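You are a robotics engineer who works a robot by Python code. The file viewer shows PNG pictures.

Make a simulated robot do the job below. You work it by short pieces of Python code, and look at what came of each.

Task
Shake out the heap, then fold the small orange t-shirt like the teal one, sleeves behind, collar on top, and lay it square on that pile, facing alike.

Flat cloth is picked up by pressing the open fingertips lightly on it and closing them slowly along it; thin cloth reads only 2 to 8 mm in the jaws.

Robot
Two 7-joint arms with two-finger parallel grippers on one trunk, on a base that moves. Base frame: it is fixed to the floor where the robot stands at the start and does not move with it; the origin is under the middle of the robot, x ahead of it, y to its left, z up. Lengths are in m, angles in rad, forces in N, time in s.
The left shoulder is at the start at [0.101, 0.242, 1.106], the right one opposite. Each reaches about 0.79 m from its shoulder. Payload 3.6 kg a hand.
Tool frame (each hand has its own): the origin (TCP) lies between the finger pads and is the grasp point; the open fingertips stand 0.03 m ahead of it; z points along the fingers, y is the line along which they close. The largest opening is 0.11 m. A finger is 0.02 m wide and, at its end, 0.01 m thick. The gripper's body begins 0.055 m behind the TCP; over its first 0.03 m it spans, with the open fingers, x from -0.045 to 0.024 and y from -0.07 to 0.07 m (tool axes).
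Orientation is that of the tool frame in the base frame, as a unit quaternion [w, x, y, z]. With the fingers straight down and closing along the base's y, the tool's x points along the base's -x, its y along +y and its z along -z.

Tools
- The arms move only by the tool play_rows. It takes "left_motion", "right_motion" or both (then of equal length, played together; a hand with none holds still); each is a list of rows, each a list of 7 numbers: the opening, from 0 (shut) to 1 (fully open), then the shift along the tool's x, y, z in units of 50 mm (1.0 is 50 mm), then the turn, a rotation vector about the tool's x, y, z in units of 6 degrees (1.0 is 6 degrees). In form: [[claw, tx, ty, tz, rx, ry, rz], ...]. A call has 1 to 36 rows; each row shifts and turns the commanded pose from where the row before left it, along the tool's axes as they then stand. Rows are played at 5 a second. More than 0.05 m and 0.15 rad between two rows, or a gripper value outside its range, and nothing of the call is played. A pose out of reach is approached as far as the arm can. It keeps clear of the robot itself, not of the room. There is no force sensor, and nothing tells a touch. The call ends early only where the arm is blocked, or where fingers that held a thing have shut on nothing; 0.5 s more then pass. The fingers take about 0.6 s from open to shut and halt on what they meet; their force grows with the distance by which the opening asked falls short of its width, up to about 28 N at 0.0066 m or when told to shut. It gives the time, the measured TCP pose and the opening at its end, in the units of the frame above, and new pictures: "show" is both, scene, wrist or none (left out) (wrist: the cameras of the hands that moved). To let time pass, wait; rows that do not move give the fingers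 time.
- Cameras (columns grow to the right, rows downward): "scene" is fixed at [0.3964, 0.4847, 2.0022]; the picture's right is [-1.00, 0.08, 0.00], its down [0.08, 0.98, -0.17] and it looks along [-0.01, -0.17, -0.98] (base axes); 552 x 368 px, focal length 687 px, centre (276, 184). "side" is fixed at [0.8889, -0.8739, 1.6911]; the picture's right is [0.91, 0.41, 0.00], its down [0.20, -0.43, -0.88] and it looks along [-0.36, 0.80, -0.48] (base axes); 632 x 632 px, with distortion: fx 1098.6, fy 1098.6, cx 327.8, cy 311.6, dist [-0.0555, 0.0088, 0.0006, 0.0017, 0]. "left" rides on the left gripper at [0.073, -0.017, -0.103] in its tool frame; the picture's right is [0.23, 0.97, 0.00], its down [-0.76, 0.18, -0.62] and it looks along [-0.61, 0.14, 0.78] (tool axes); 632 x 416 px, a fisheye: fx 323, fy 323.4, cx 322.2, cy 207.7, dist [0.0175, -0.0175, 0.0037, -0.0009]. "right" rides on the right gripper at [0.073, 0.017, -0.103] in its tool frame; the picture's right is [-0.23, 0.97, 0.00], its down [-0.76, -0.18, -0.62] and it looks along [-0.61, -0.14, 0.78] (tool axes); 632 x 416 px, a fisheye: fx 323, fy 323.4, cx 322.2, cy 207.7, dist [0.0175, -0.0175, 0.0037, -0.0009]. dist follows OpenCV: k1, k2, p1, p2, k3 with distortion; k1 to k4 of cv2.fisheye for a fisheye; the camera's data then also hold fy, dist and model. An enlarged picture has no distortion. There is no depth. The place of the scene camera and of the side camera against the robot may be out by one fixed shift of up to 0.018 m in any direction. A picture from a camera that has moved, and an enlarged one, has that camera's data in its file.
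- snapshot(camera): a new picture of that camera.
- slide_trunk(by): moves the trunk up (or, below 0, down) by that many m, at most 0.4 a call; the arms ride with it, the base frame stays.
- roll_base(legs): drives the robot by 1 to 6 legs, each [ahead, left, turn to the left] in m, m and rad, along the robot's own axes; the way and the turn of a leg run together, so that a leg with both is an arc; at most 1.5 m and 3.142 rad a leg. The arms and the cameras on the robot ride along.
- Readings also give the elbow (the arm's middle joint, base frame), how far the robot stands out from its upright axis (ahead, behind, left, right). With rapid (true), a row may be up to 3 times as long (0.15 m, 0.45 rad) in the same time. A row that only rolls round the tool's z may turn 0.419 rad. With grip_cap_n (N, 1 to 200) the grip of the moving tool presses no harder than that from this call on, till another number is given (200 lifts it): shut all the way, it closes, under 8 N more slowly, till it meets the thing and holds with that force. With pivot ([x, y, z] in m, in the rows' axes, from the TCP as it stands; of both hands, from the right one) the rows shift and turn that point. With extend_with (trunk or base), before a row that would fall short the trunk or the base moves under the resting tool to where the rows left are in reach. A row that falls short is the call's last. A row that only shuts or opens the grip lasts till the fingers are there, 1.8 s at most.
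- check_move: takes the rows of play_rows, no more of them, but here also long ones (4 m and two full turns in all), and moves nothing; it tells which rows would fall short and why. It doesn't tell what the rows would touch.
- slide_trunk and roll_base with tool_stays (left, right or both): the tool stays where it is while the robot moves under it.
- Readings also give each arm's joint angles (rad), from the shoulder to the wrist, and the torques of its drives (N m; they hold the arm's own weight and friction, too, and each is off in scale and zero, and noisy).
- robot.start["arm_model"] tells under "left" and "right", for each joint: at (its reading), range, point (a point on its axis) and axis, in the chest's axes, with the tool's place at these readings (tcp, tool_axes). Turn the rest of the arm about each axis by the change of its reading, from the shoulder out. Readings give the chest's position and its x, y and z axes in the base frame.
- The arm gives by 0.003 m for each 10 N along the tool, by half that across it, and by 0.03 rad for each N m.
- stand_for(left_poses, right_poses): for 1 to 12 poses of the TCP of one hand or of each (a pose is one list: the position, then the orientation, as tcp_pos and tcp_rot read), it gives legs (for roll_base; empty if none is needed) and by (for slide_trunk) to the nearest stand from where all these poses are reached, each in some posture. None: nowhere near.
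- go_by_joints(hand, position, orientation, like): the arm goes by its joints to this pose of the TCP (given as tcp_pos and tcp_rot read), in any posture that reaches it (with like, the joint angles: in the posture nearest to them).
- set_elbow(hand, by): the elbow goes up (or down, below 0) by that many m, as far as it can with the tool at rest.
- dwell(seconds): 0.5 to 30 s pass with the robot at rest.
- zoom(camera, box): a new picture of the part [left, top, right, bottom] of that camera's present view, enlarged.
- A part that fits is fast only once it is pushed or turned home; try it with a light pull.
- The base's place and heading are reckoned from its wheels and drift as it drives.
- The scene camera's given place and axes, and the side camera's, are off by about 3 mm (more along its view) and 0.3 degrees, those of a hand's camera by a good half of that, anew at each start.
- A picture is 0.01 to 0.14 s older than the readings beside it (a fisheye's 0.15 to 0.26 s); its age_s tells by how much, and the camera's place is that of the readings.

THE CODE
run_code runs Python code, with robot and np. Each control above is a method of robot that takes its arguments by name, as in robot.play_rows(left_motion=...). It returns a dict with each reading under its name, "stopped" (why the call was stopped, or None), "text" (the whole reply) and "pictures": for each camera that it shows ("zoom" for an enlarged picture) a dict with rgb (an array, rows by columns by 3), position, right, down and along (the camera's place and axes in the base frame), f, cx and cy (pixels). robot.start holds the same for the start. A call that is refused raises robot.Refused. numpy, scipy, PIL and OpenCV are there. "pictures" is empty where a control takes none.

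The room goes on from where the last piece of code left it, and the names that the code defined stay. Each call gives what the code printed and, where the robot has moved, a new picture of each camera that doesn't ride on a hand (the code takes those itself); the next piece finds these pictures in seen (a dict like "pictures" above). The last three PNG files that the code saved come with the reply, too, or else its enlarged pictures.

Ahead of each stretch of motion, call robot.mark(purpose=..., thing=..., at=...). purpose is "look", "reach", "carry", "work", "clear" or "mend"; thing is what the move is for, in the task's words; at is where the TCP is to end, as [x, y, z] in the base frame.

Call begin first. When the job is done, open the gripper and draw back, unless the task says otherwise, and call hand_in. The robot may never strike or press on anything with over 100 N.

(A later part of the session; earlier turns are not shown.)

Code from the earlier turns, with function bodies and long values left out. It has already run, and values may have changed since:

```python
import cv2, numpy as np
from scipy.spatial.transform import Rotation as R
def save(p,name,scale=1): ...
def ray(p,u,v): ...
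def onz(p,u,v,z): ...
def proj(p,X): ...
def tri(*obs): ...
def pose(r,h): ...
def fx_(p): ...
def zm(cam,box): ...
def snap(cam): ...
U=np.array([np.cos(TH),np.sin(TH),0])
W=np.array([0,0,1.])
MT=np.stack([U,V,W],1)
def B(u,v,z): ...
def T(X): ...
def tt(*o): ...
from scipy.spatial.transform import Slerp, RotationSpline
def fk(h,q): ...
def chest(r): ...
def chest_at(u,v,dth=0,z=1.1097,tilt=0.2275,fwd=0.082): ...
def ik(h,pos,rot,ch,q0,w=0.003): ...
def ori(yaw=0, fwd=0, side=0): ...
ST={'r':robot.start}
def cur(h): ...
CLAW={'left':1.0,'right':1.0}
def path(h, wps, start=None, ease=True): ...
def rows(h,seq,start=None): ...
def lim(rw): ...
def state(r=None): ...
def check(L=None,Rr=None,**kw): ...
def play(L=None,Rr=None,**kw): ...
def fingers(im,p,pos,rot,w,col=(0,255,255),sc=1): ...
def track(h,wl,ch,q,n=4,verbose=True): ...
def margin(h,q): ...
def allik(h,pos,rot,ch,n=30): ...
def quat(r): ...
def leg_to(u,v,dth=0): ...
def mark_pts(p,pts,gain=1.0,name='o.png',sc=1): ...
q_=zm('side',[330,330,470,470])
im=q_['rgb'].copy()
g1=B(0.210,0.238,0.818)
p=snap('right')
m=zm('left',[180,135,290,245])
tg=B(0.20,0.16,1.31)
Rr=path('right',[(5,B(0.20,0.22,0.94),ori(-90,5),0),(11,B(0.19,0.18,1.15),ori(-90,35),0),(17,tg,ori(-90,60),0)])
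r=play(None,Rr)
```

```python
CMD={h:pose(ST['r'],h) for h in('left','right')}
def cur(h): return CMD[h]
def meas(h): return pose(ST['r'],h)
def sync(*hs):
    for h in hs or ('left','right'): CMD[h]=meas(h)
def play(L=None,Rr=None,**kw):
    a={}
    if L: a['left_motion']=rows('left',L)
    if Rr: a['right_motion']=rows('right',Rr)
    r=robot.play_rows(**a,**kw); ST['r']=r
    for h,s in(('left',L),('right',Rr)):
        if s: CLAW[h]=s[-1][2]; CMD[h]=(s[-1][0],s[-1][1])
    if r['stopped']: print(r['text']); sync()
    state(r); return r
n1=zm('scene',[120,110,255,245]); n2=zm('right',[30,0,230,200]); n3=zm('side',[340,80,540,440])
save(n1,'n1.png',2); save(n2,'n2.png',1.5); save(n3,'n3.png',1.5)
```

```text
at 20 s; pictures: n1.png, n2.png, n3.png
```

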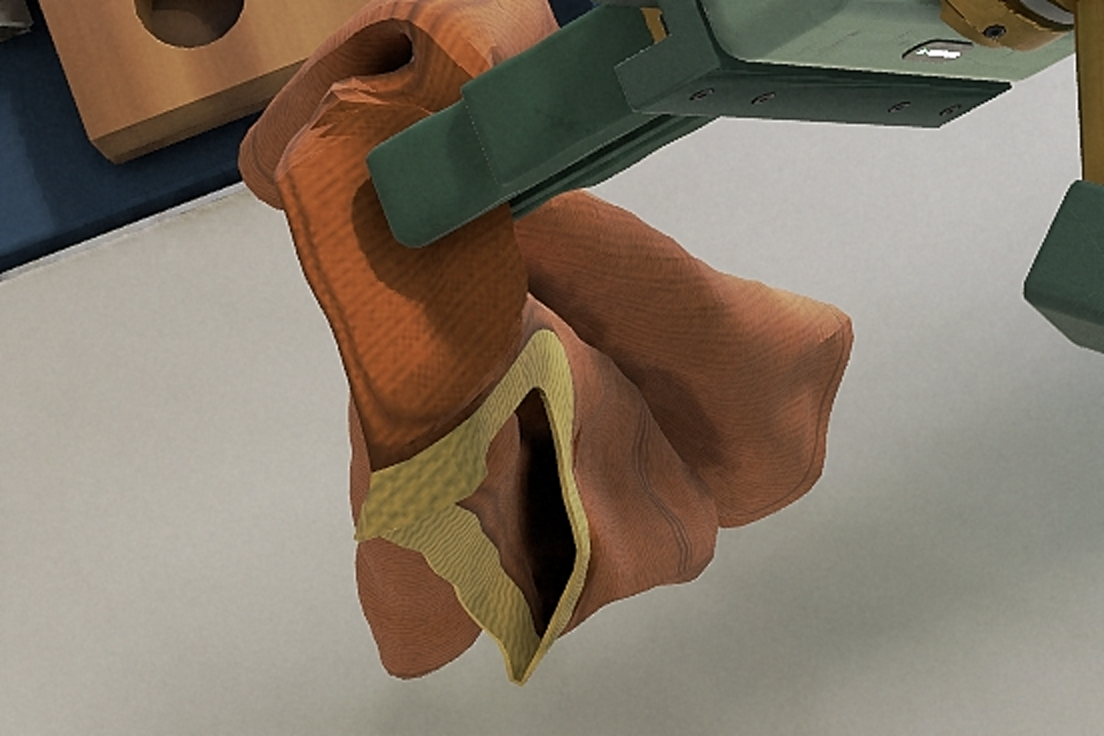

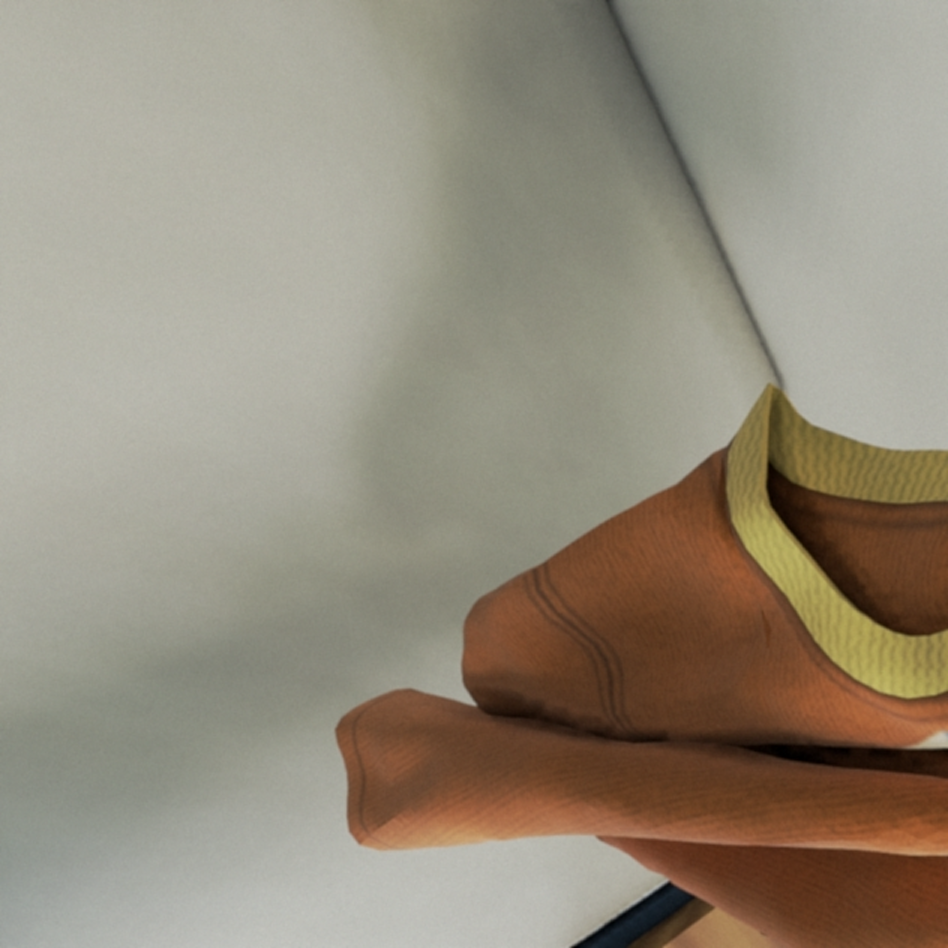

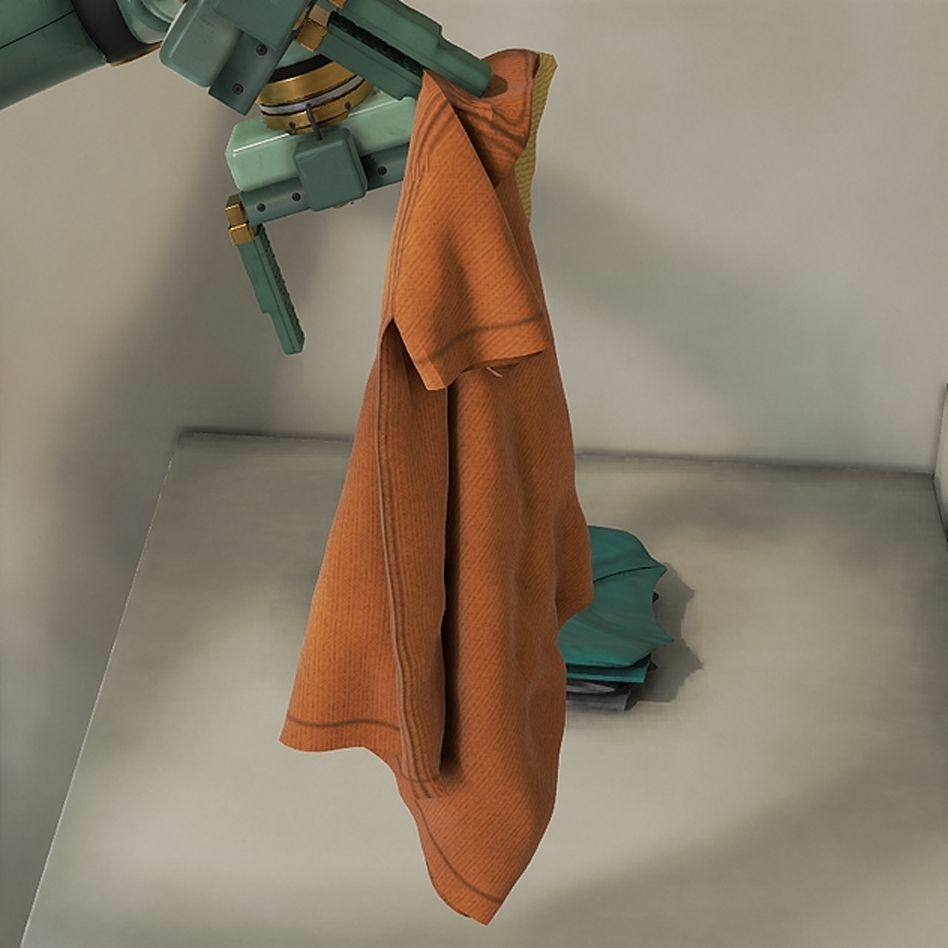

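```python
n1b=zm('scene',[120,110,255,245]); n2b=zm('right',[30,0,230,200])
print(np.abs(n1b['rgb'].astype(float)-n1['rgb']).mean(),np.abs(n2b['rgb'].astype(float)-n2['rgb']).mean())
print('collar tip',tt((n1,520/2,685/2),(n2,770/1.5,383/1.5)))
print('junction',tt((n1,558/2,637/2),(n2,727/1.5,448/1.5)))
print('armhole',tt((n1,680/2,582/2),(n2,537/1.5,568/1.5)))
print('front V',tt((n1,545/2,330/2),(n2,905/1.5,697/1.5)))
print('near collar',tt((n1,358/2,538/2),(n3,556/1.5,60/1.5)))
print('hem',tt((n1,850/2,320/2),(n2,362/1.5,846/1.5),(n3,280/1.5,742/1.5)))
save(n1b,'n1.png',2); save(n2b,'n2.png',1.5)
```

```text
1.7243373897290486 6.7612912594135555
collar tip (array([0.2515, 0.2459, 1.1872]), [0.0022, 0.0022])
junction (array([0.2411, 0.2367, 1.174 ]), [0.0025, 0.0025])
armhole (array([0.2149, 0.2228, 1.096 ]), [0.003, 0.003])
front V (array([0.2153, 0.1845, 1.2345]), [0.0022, 0.0022])
near collar (array([0.2597, 0.2233, 1.2839]), [0.0017, 0.0017])
hem (array([0.1464, 0.1481, 0.9532]), [0.0033, 0.0033, 0.0033])
at 20 s; pictures: n1.png, n2.png
```

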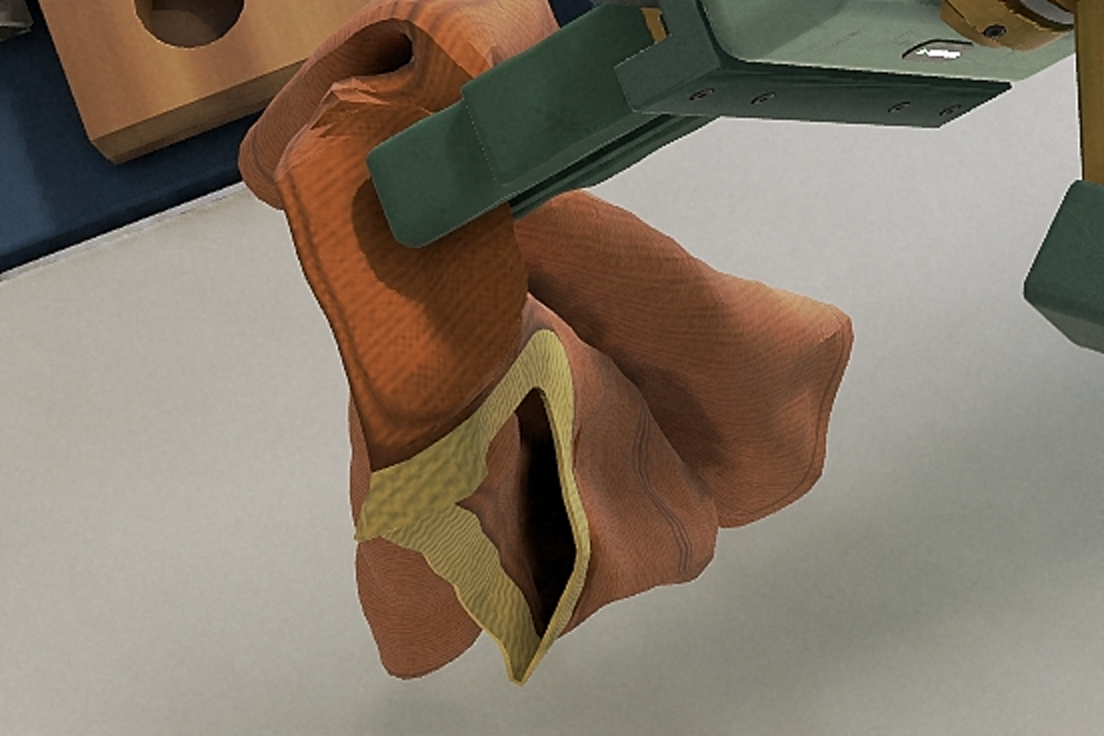

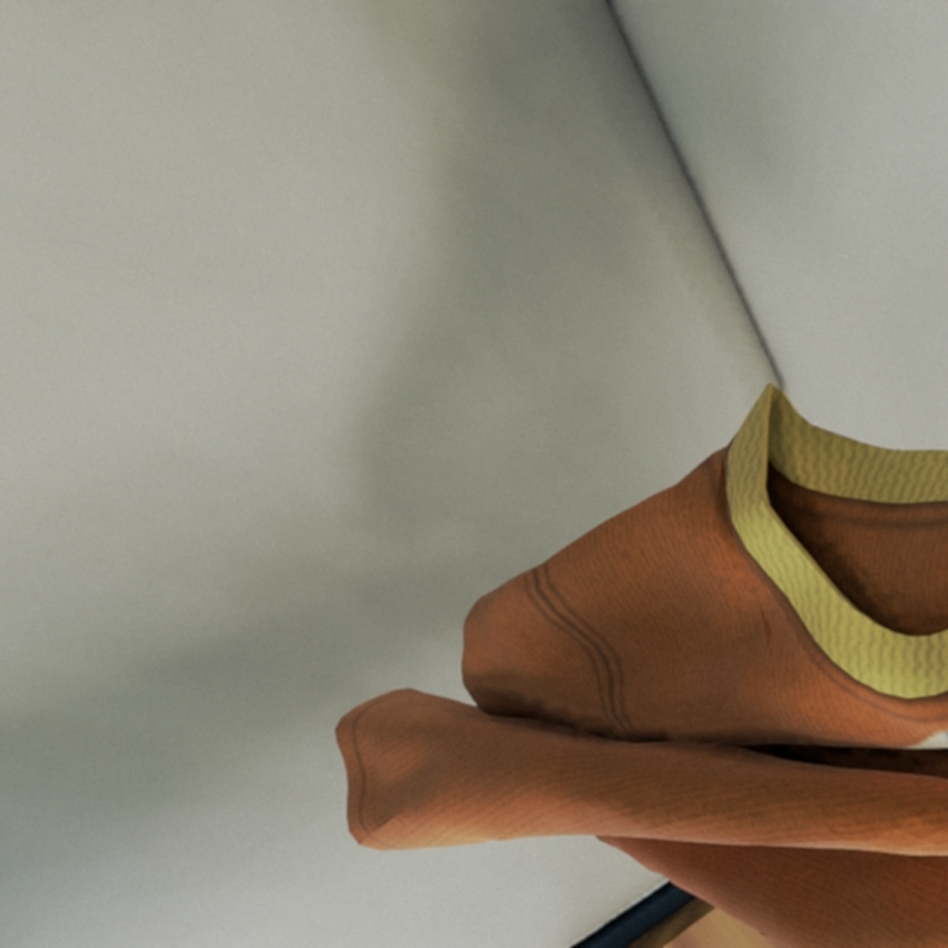

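```python
def frame(x,z):
    z=MT@np.array(z,float); z/=np.linalg.norm(z); x=MT@np.array(x,float); x-=z*(x@z); x/=np.linalg.norm(x)
    return R.from_matrix(np.stack([x,np.cross(z,x),z],1))
gr=frame([-0.28,0,-0.95],[0.03,-0.98,-0.18])
g2=B(0.223,0.232,1.122)
pre=g2-gr.apply([0,0,0.07])
L=path('left',[(13,pre,gr,0.65)])
check(L)
robot.mark(purpose='reach',thing='orange t-shirt',at=[float(x) for x in g2])
r=play(L)
p=snap('left'); im=np.clip(p['rgb']*1.3,0,255).astype(np.uint8); fingers(im,p,g2,gr,0.07); save(im,'l.png',2)
p=zm('right',[0,0,260,200]); im=p['rgb'].copy(); fingers(im,p,g2,gr,0.07); save(im,'r.png',1.3)
p=zm('scene',[120,140,270,290]); im=p['rgb'].copy(); fingers(im,p,g2,gr,0.07); save(im,'s.png',2)
```

```text
L 13 (np.float64(0.0196), np.float64(0.144))
every row is in reach
t 23.1 stopped None
left [0.221  0.3014 1.1351] z [ 0.0259 -0.9822 -0.1863] y [ 0.9558  0.0789 -0.2831] w 0.071 elbow [0.0173 0.6499 1.0369] q [1.45, 0.668, -0.84, 1.644, 2.538, -1.178, -0.162]
right [0.1986 0.161  1.304 ] z [ 0.8691  0.0035 -0.4945] y [0.4945 0.0065 0.8691] w 0.0042 elbow [-0.0394 -0.1128  1.3339] q [2.686, 0.429, -1.63, 1.763, -2.299, 1.78, -0.782]
at 23 s; pictures: scene, side, l.png, r.png, s.png
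```

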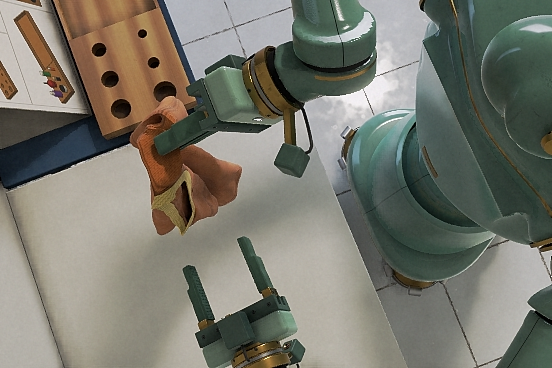

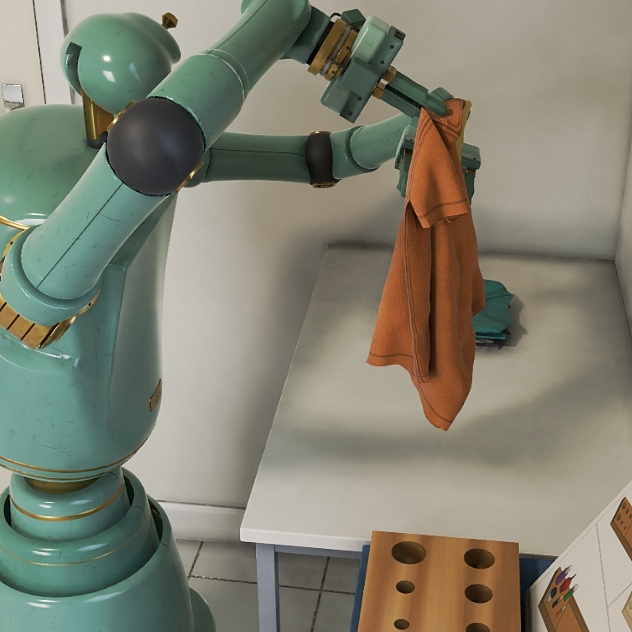

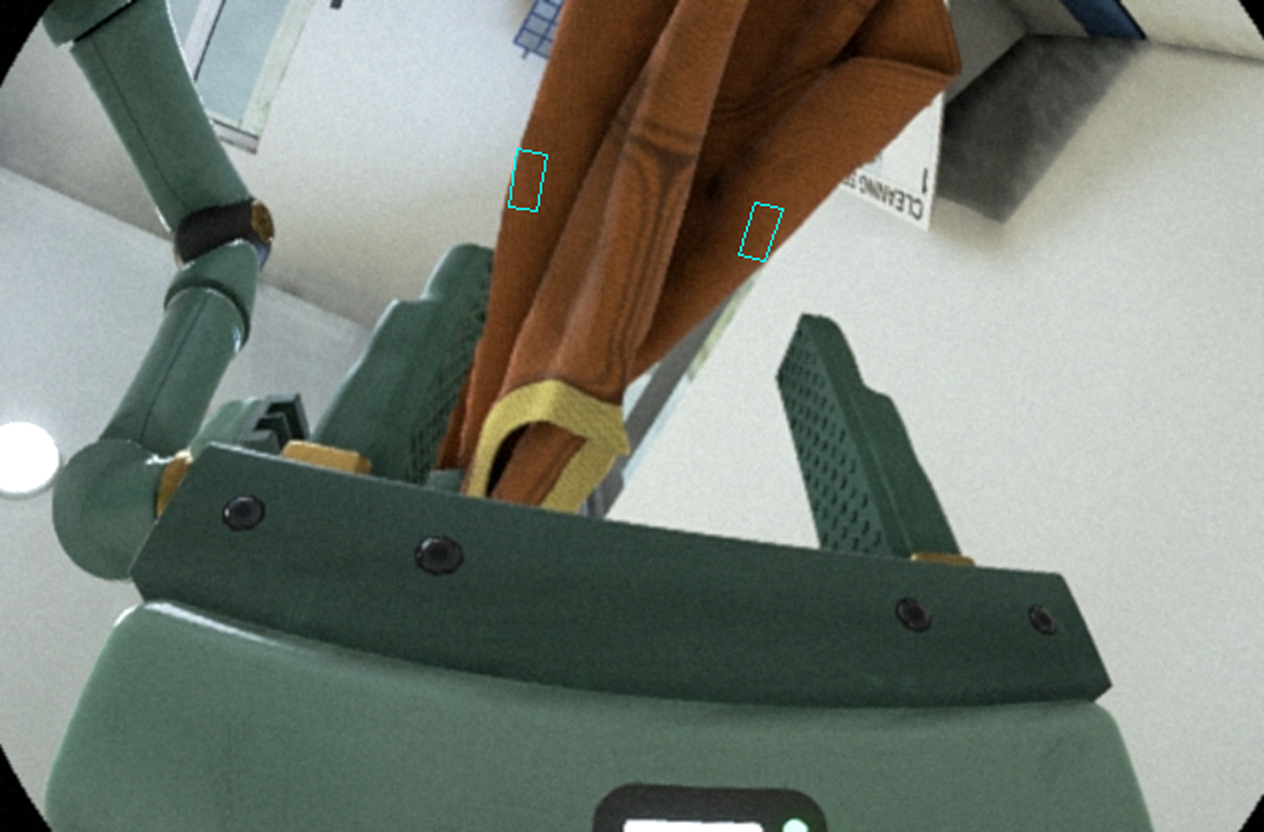

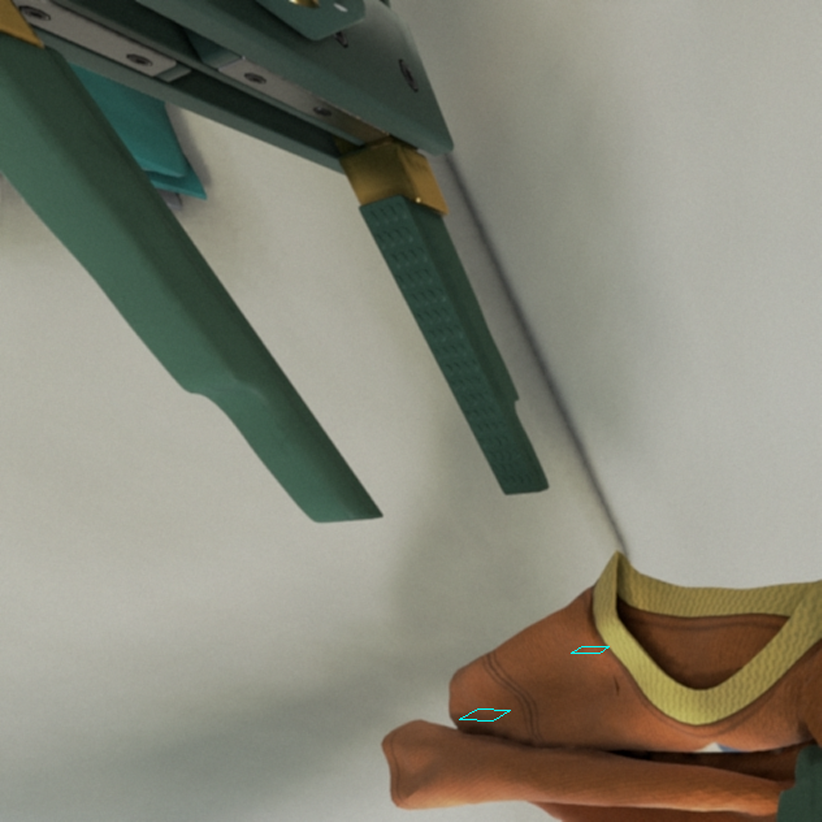

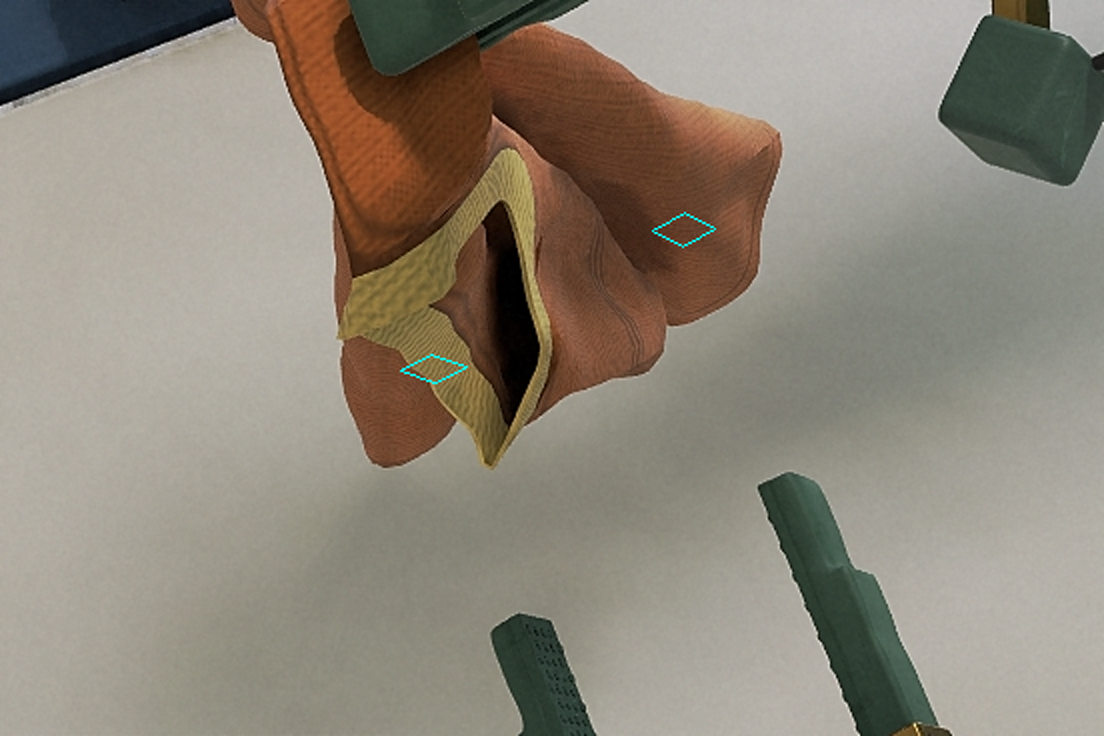

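```python
pl=snap('left'); ps=p
J,e=tri((pl,618/2,395/2),(ps,527/2,425/2),(n2,727/1.5,448/1.5)); print(T(J),e)
A,e=tri((pl,672/2,152/2),(ps,632/2,374/2),(n2,537/1.5,568/1.5)); print(T(A),e)
S=J+(A-J)*0.68
g2=S+gr.apply([0,0,-0.005]); print(T(g2))
L=path('left',[(4,g2,gr,0.65),(8,g2,gr,0.0),(9,g2,gr,0.0)])
r=play(L)
p=snap('left'); save(np.clip(p['rgb']*1.3,0,255),'l.png',1.5)
save(zm('right',[0,0,260,200]),'r.png',1.3)
```

```text
[0.2405 0.2361 1.1704] [0.0021, 0.0031, 0.0037]
[0.2159 0.2228 1.0961] [0.0026, 0.0035, 0.0028]
[0.2236 0.232  1.1208]
t 26.4 stopped None
left [0.223  0.2326 1.1217] z [ 0.0274 -0.9827 -0.183 ] y [ 0.9565  0.079  -0.2807] w 0.0027 elbow [0.04   0.6116 1.0321] q [1.471, 0.529, -0.923, 1.632, 2.374, -1.035, -0.148]
right [0.1985 0.161  1.304 ] z [ 0.8691  0.0035 -0.4945] y [0.4945 0.0065 0.8691] w 0.0042 elbow [-0.0394 -0.1128  1.3339] q [2.686, 0.429, -1.63, 1.761, -2.299, 1.78, -0.782]
at 27 s; pictures: scene, side, l.png, r.png
```

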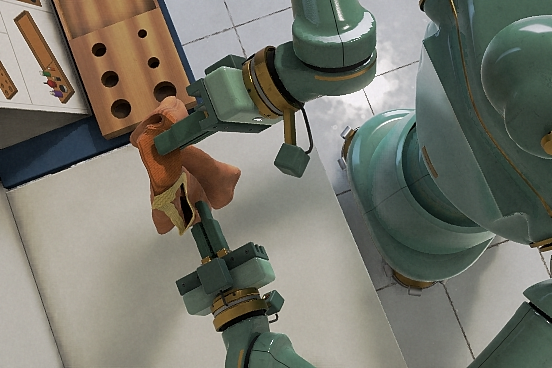

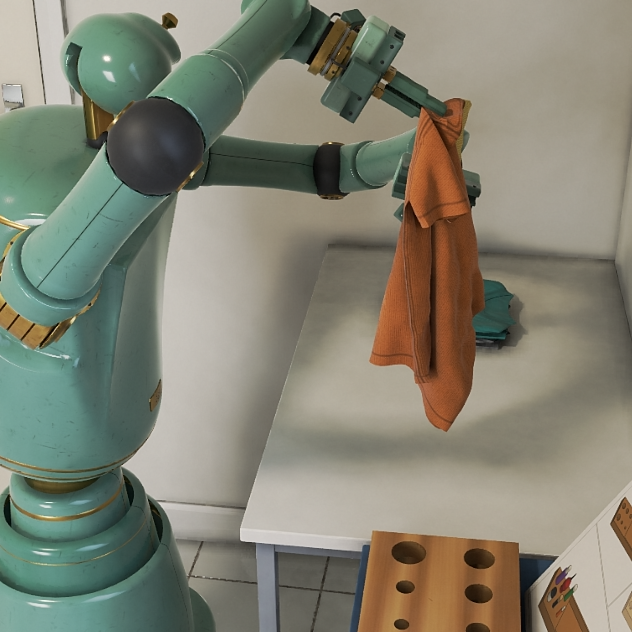

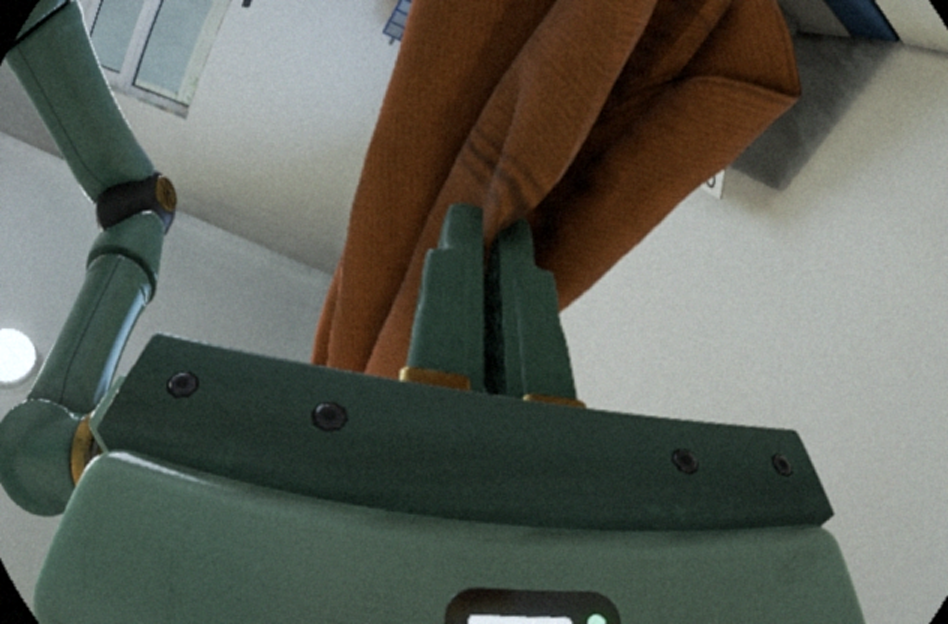

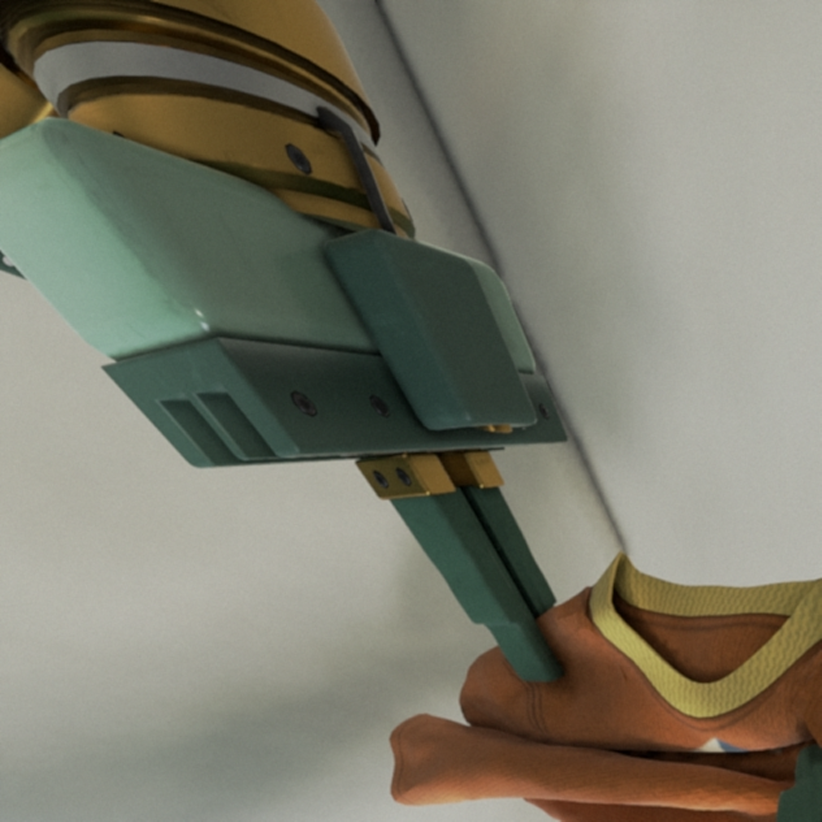

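```python
hold=ori(-90,60)
pl0,rl0=cur('left')
mid=Slerp([0,1],R.concatenate([rl0,hold]))(0.5)
L=path('left',[(8,B(0.215,0.315,1.18),mid,0),(16,B(0.20,0.343,1.28),hold,0)])
Rr=path('right',[(8,B(0.2,0.15,1.29),hold,0),(16,B(0.20,0.137,1.28),hold,0)])
tip=lambda s:s[0]+s[1].apply([0,0,0.025])
print([round(np.linalg.norm(tip(a_)-tip(b_)),3) for a_,b_ in zip(L,Rr)])
check(L,Rr)
robot.mark(purpose='work',thing='orange t-shirt',at=[float(x) for x in L[-1][0]])
r=play(L,Rr)
save(snap('left'),'l.png',1.5); save(snap('right'),'r.png',1.5); save(zm('scene',[100,90,330,330]),'s.png',2)
```

```text
[np.float64(0.182), np.float64(0.182), np.float64(0.181), np.float64(0.18), np.float64(0.181), np.float64(0.184), np.float64(0.186), np.float64(0.188), np.float64(0.188), np.float64(0.188), np.float64(0.189), np.float64(0.192), np.float64(0.196), np.float64(0.2), np.float64(0.204), np.float64(0.206)]
L 16 (np.float64(0.0175), np.float64(0.132))
R 16 (np.float64(0.003), np.float64(0.001))
every row is in reach
t 31.7 stopped None
left [0.1993 0.3418 1.2808] z [ 0.8647 -0.0025 -0.5023] y [0.5023 0.0025 0.8647] w 0.0027 elbow [-0.0111  0.6118  1.28  ] q [2.447, 0.548, -1.391, 1.883, 1.902, -1.998, 0.382]
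right [0.1995 0.1383 1.2798] z [ 0.868  -0.0005 -0.4966] y [0.4966 0.0019 0.868 ] w 0.0042 elbow [-0.0385 -0.137   1.3218] q [2.658, 0.51, -1.648, 1.869, -2.328, 1.763, -0.738]
at 33 s; pictures: scene, side, l.png, r.png, s.png
```

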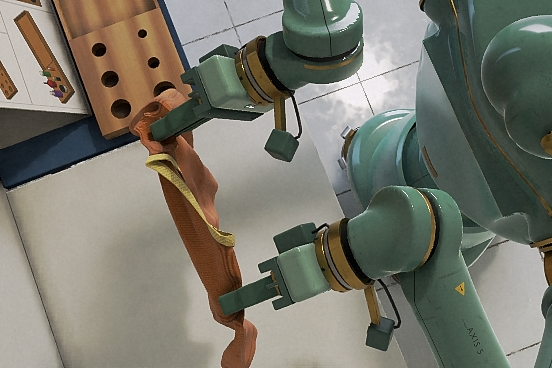

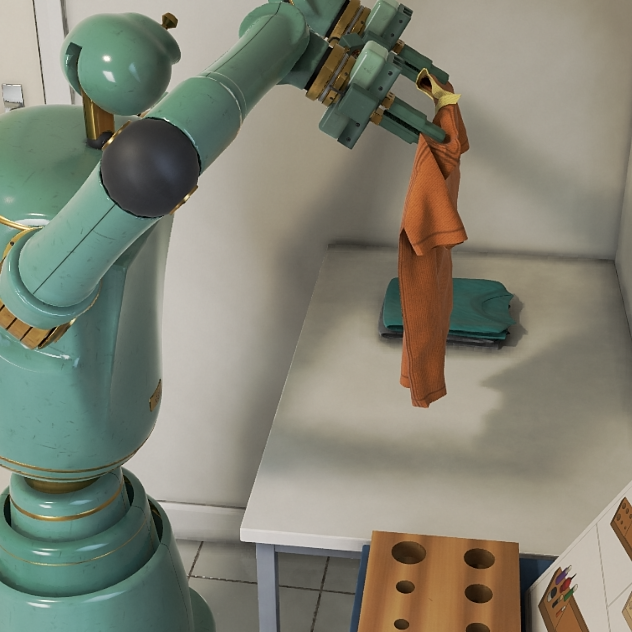

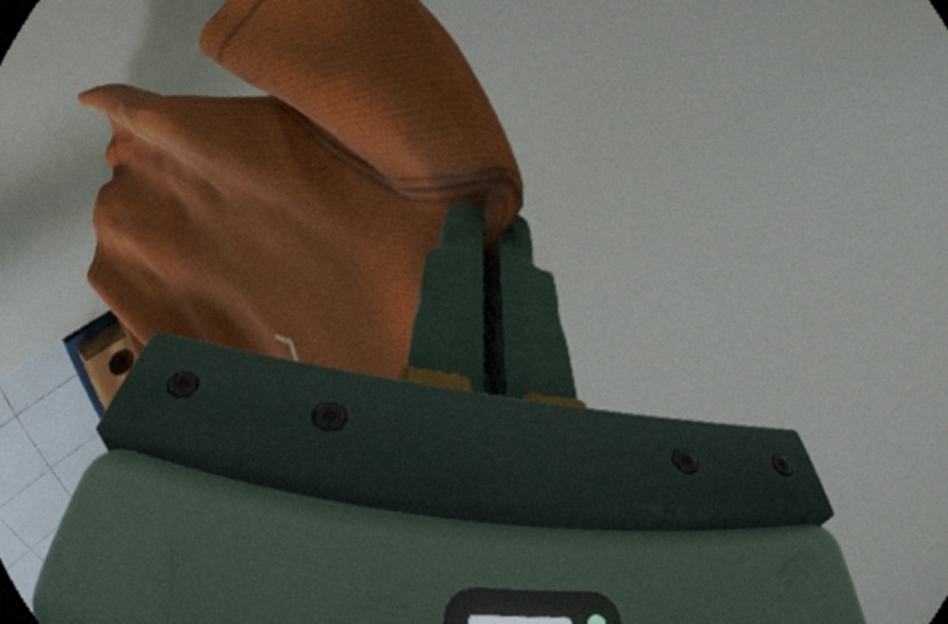

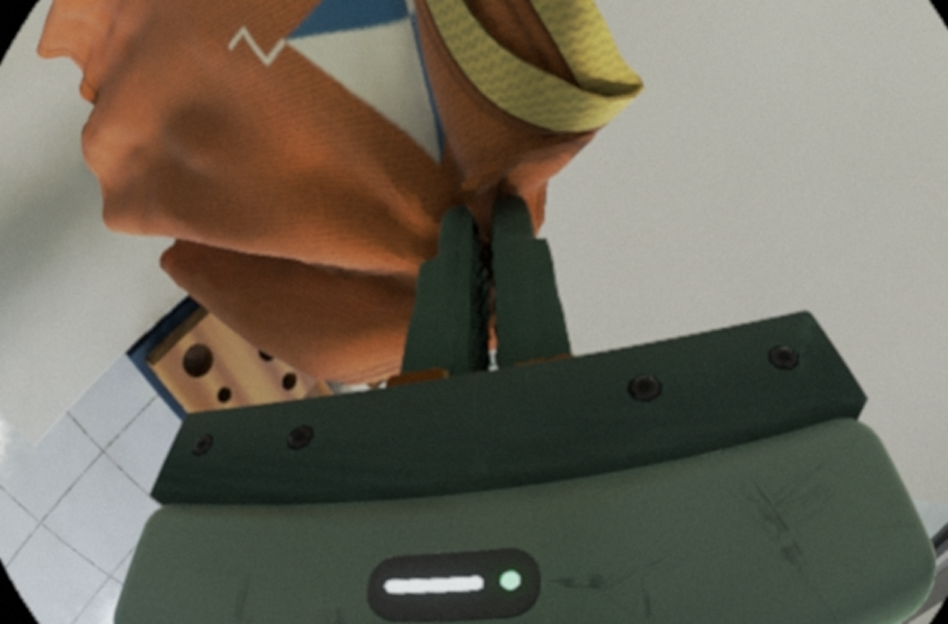

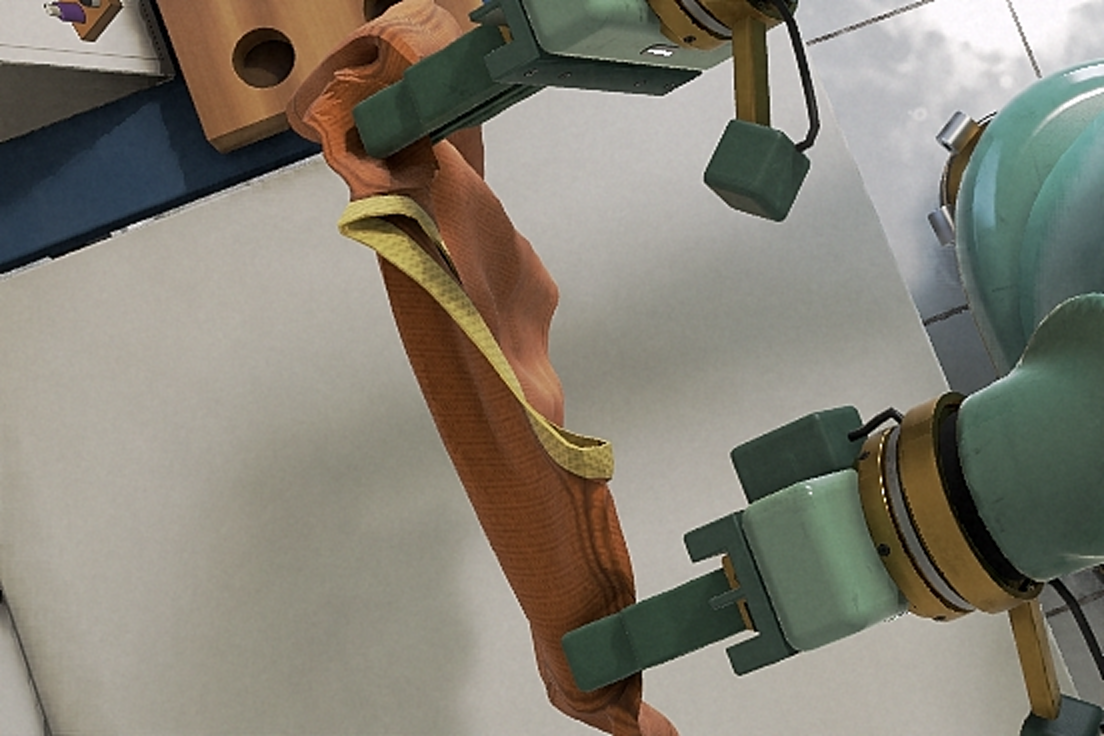

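```python
offs=[(0.02,0.05),(0.02,0.05),(-0.01,-0.045),(-0.01,-0.045),(0.02,0.05),(0.02,0.05),(-0.01,-0.045),(-0.01,-0.045),(0.02,0.05),(0.02,0.05),(-0.01,-0.045),(-0.01,-0.045),(0,-0.02),(0,0)]
pl0,_=cur('left'); pr0,_=cur('right')
L=[(pl0+U*a_+W*b_,hold,0) for a_,b_ in offs]; Rr=[(pr0+U*a_+W*b_,hold,0) for a_,b_ in offs]
check(L,Rr)
robot.mark(purpose='work',thing='orange t-shirt',at=[float(x) for x in pl0])
r=play(L,Rr,rapid=True)
```

```text
L 14 (np.float64(0.0996), np.float64(0.0))
R 14 (np.float64(0.0996), np.float64(0.0))
every row is in reach
t 37.0 stopped None
left [0.1986 0.3426 1.2798] z [ 0.8653 -0.0004 -0.5013] y [ 0.5013 -0.0051  0.8652] w 0.0027 elbow [-0.0151  0.6129  1.2831] q [2.47, 0.552, -1.415, 1.887, 1.906, -1.977, 0.372]
right [0.2004 0.1382 1.2793] z [ 0.868  -0.0005 -0.4966] y [0.4966 0.0019 0.868 ] w 0.0042 elbow [-0.0387 -0.137   1.3209] q [2.66, 0.51, -1.648, 1.866, -2.327, 1.763, -0.742]
at 37 s; pictures: scene, side
```

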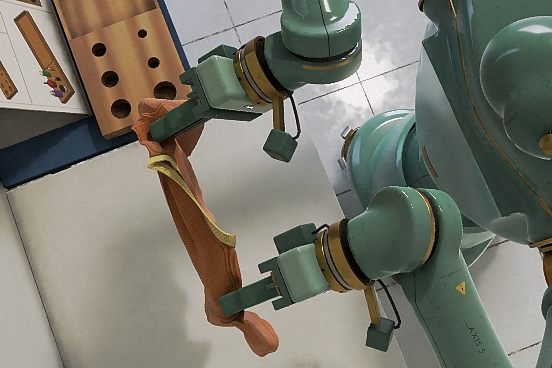

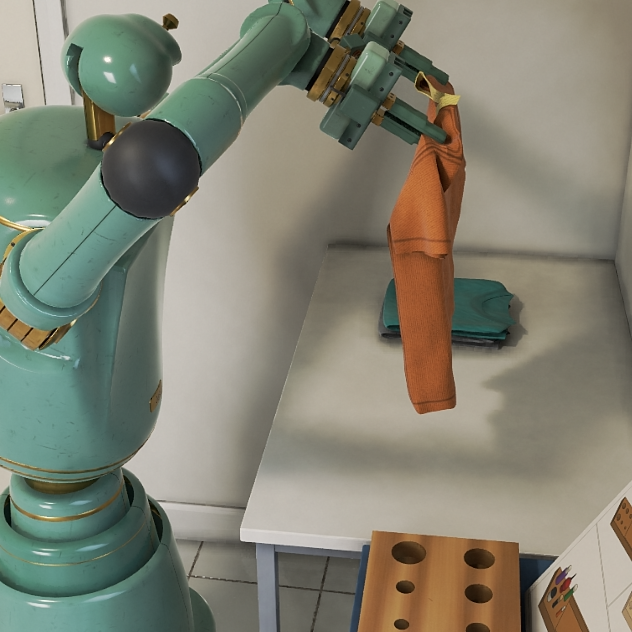

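```python
o1=zm('scene',[60,70,340,368]); o2=zm('side',[280,60,600,440]); o3=snap('left'); o4=snap('right')
save(o1,'s.png',2); save(o2,'d.png',1.5); save(np.vstack([np.clip(o3['rgb']*1.3,0,255),o4['rgb']]),'h.png',1.4)
```

```text
at 39 s; pictures: s.png, d.png, h.png
```

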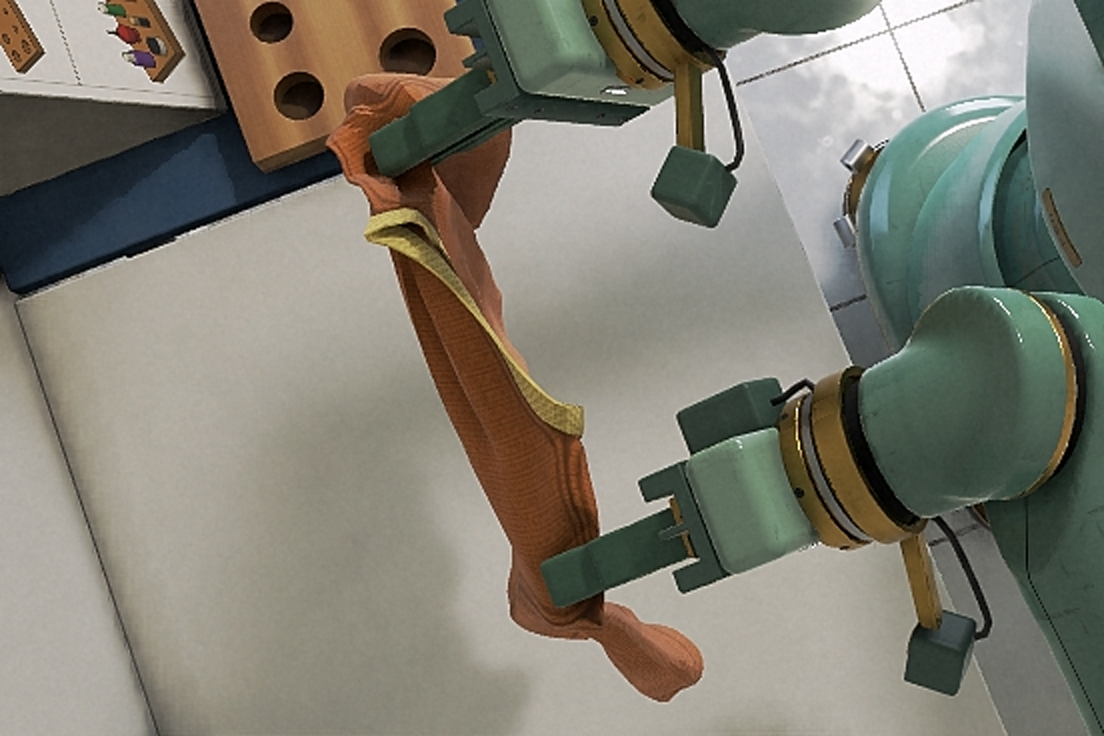

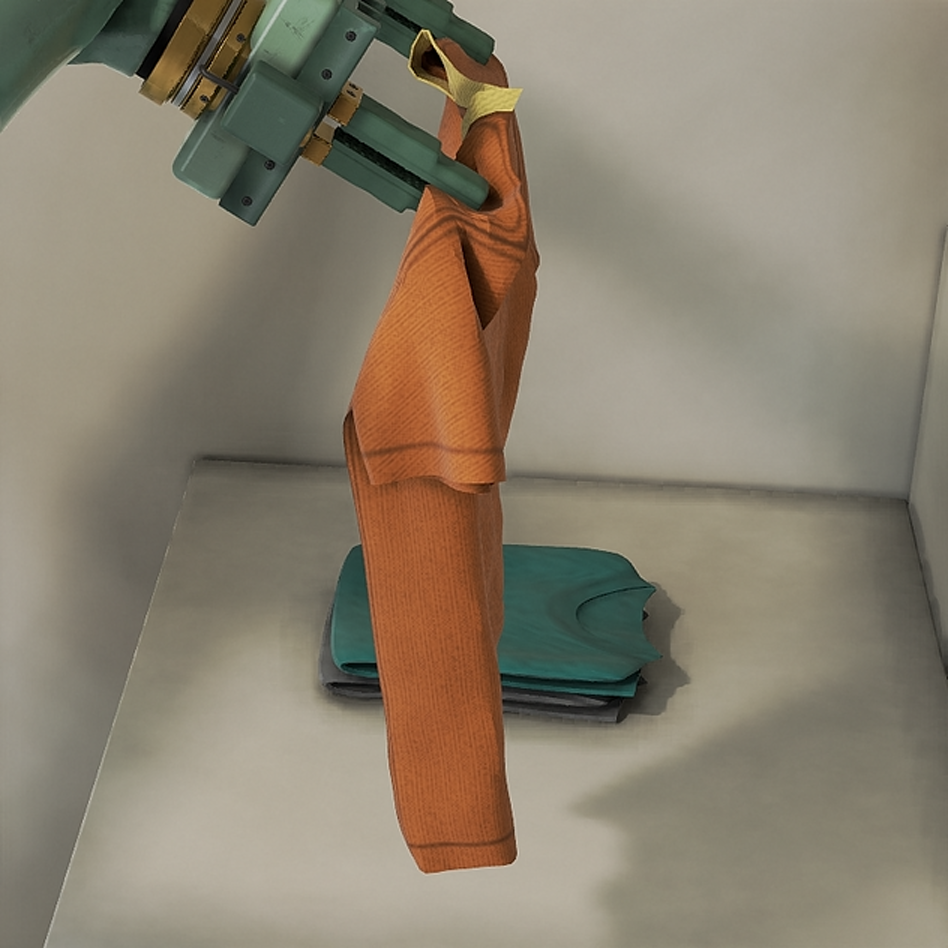

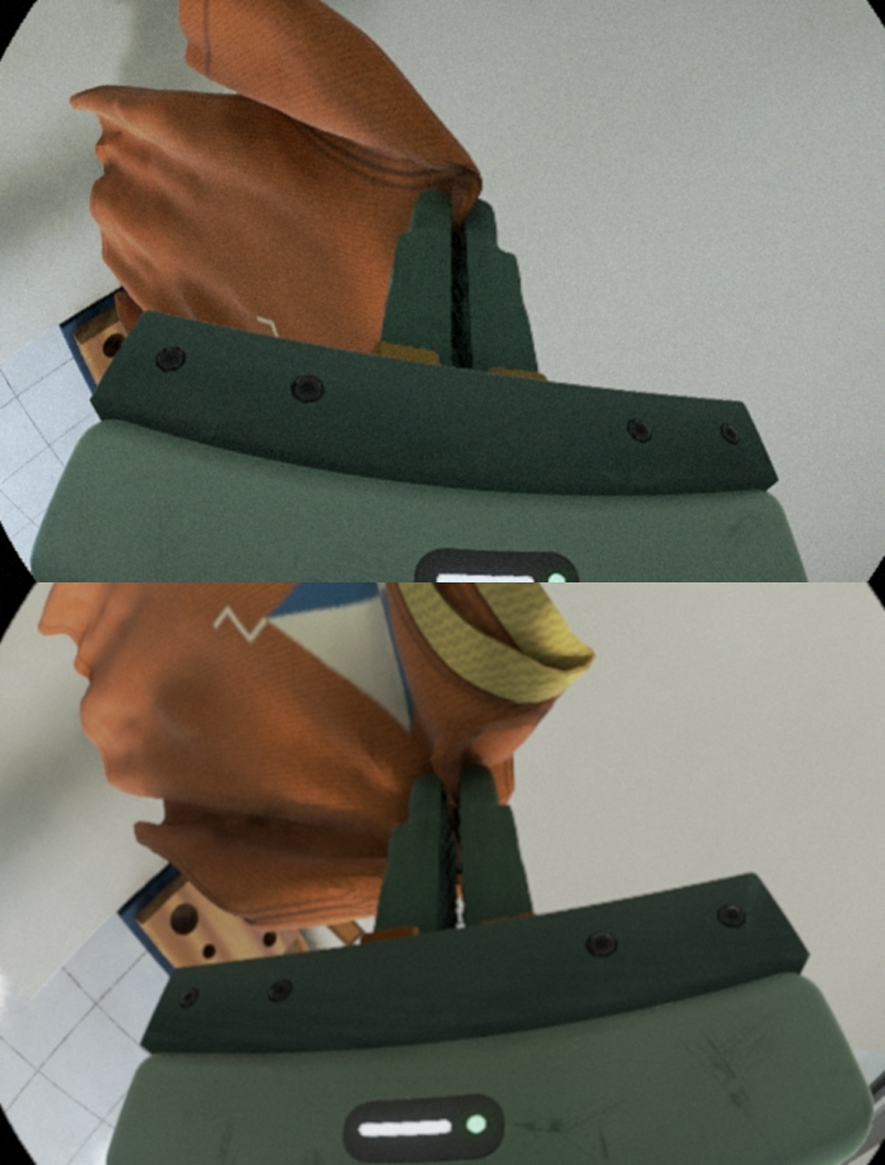

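```python
o5=zm('right',[0,0,260,260]); o6=zm('left',[20,20,220,260]); o7=zm('scene',[120,85,220,185])
save(o5,'a.png',1.5); save(np.clip(o6['rgb']*1.4,0,255),'b.png',1.5); save(o7,'c.png',2)
print('right corner',tt((o2,422/1.5,872/1.5),(o4,135/1.4,(826-582)/1.4)))
print('left corner',tt((o3,70/1.4,100/1.4),(o4,38/1.4,(628-582)/1.4)))
print('collar R',tt((o1,366/2,234/2),(o2,522/1.5,90/1.5),(o4,594/1.4,(656-582)/1.4)))
print('collar L',tt((o1,582/2,408/2),(o2,420/1.5,32/1.5)))
```

```text
right corner (array([0.2164, 0.0977, 0.9173]), [0.0002, 0.0002])
left corner (array([0.2155, 0.307 , 0.9026]), [0.0029, 0.0029])
collar R (array([0.2453, 0.1805, 1.3086]), [0.0031, 0.0036, 0.0041])
collar L (array([0.1894, 0.2844, 1.3011]), [0.0008, 0.0008])
at 42 s; pictures: a.png, b.png, c.png
```

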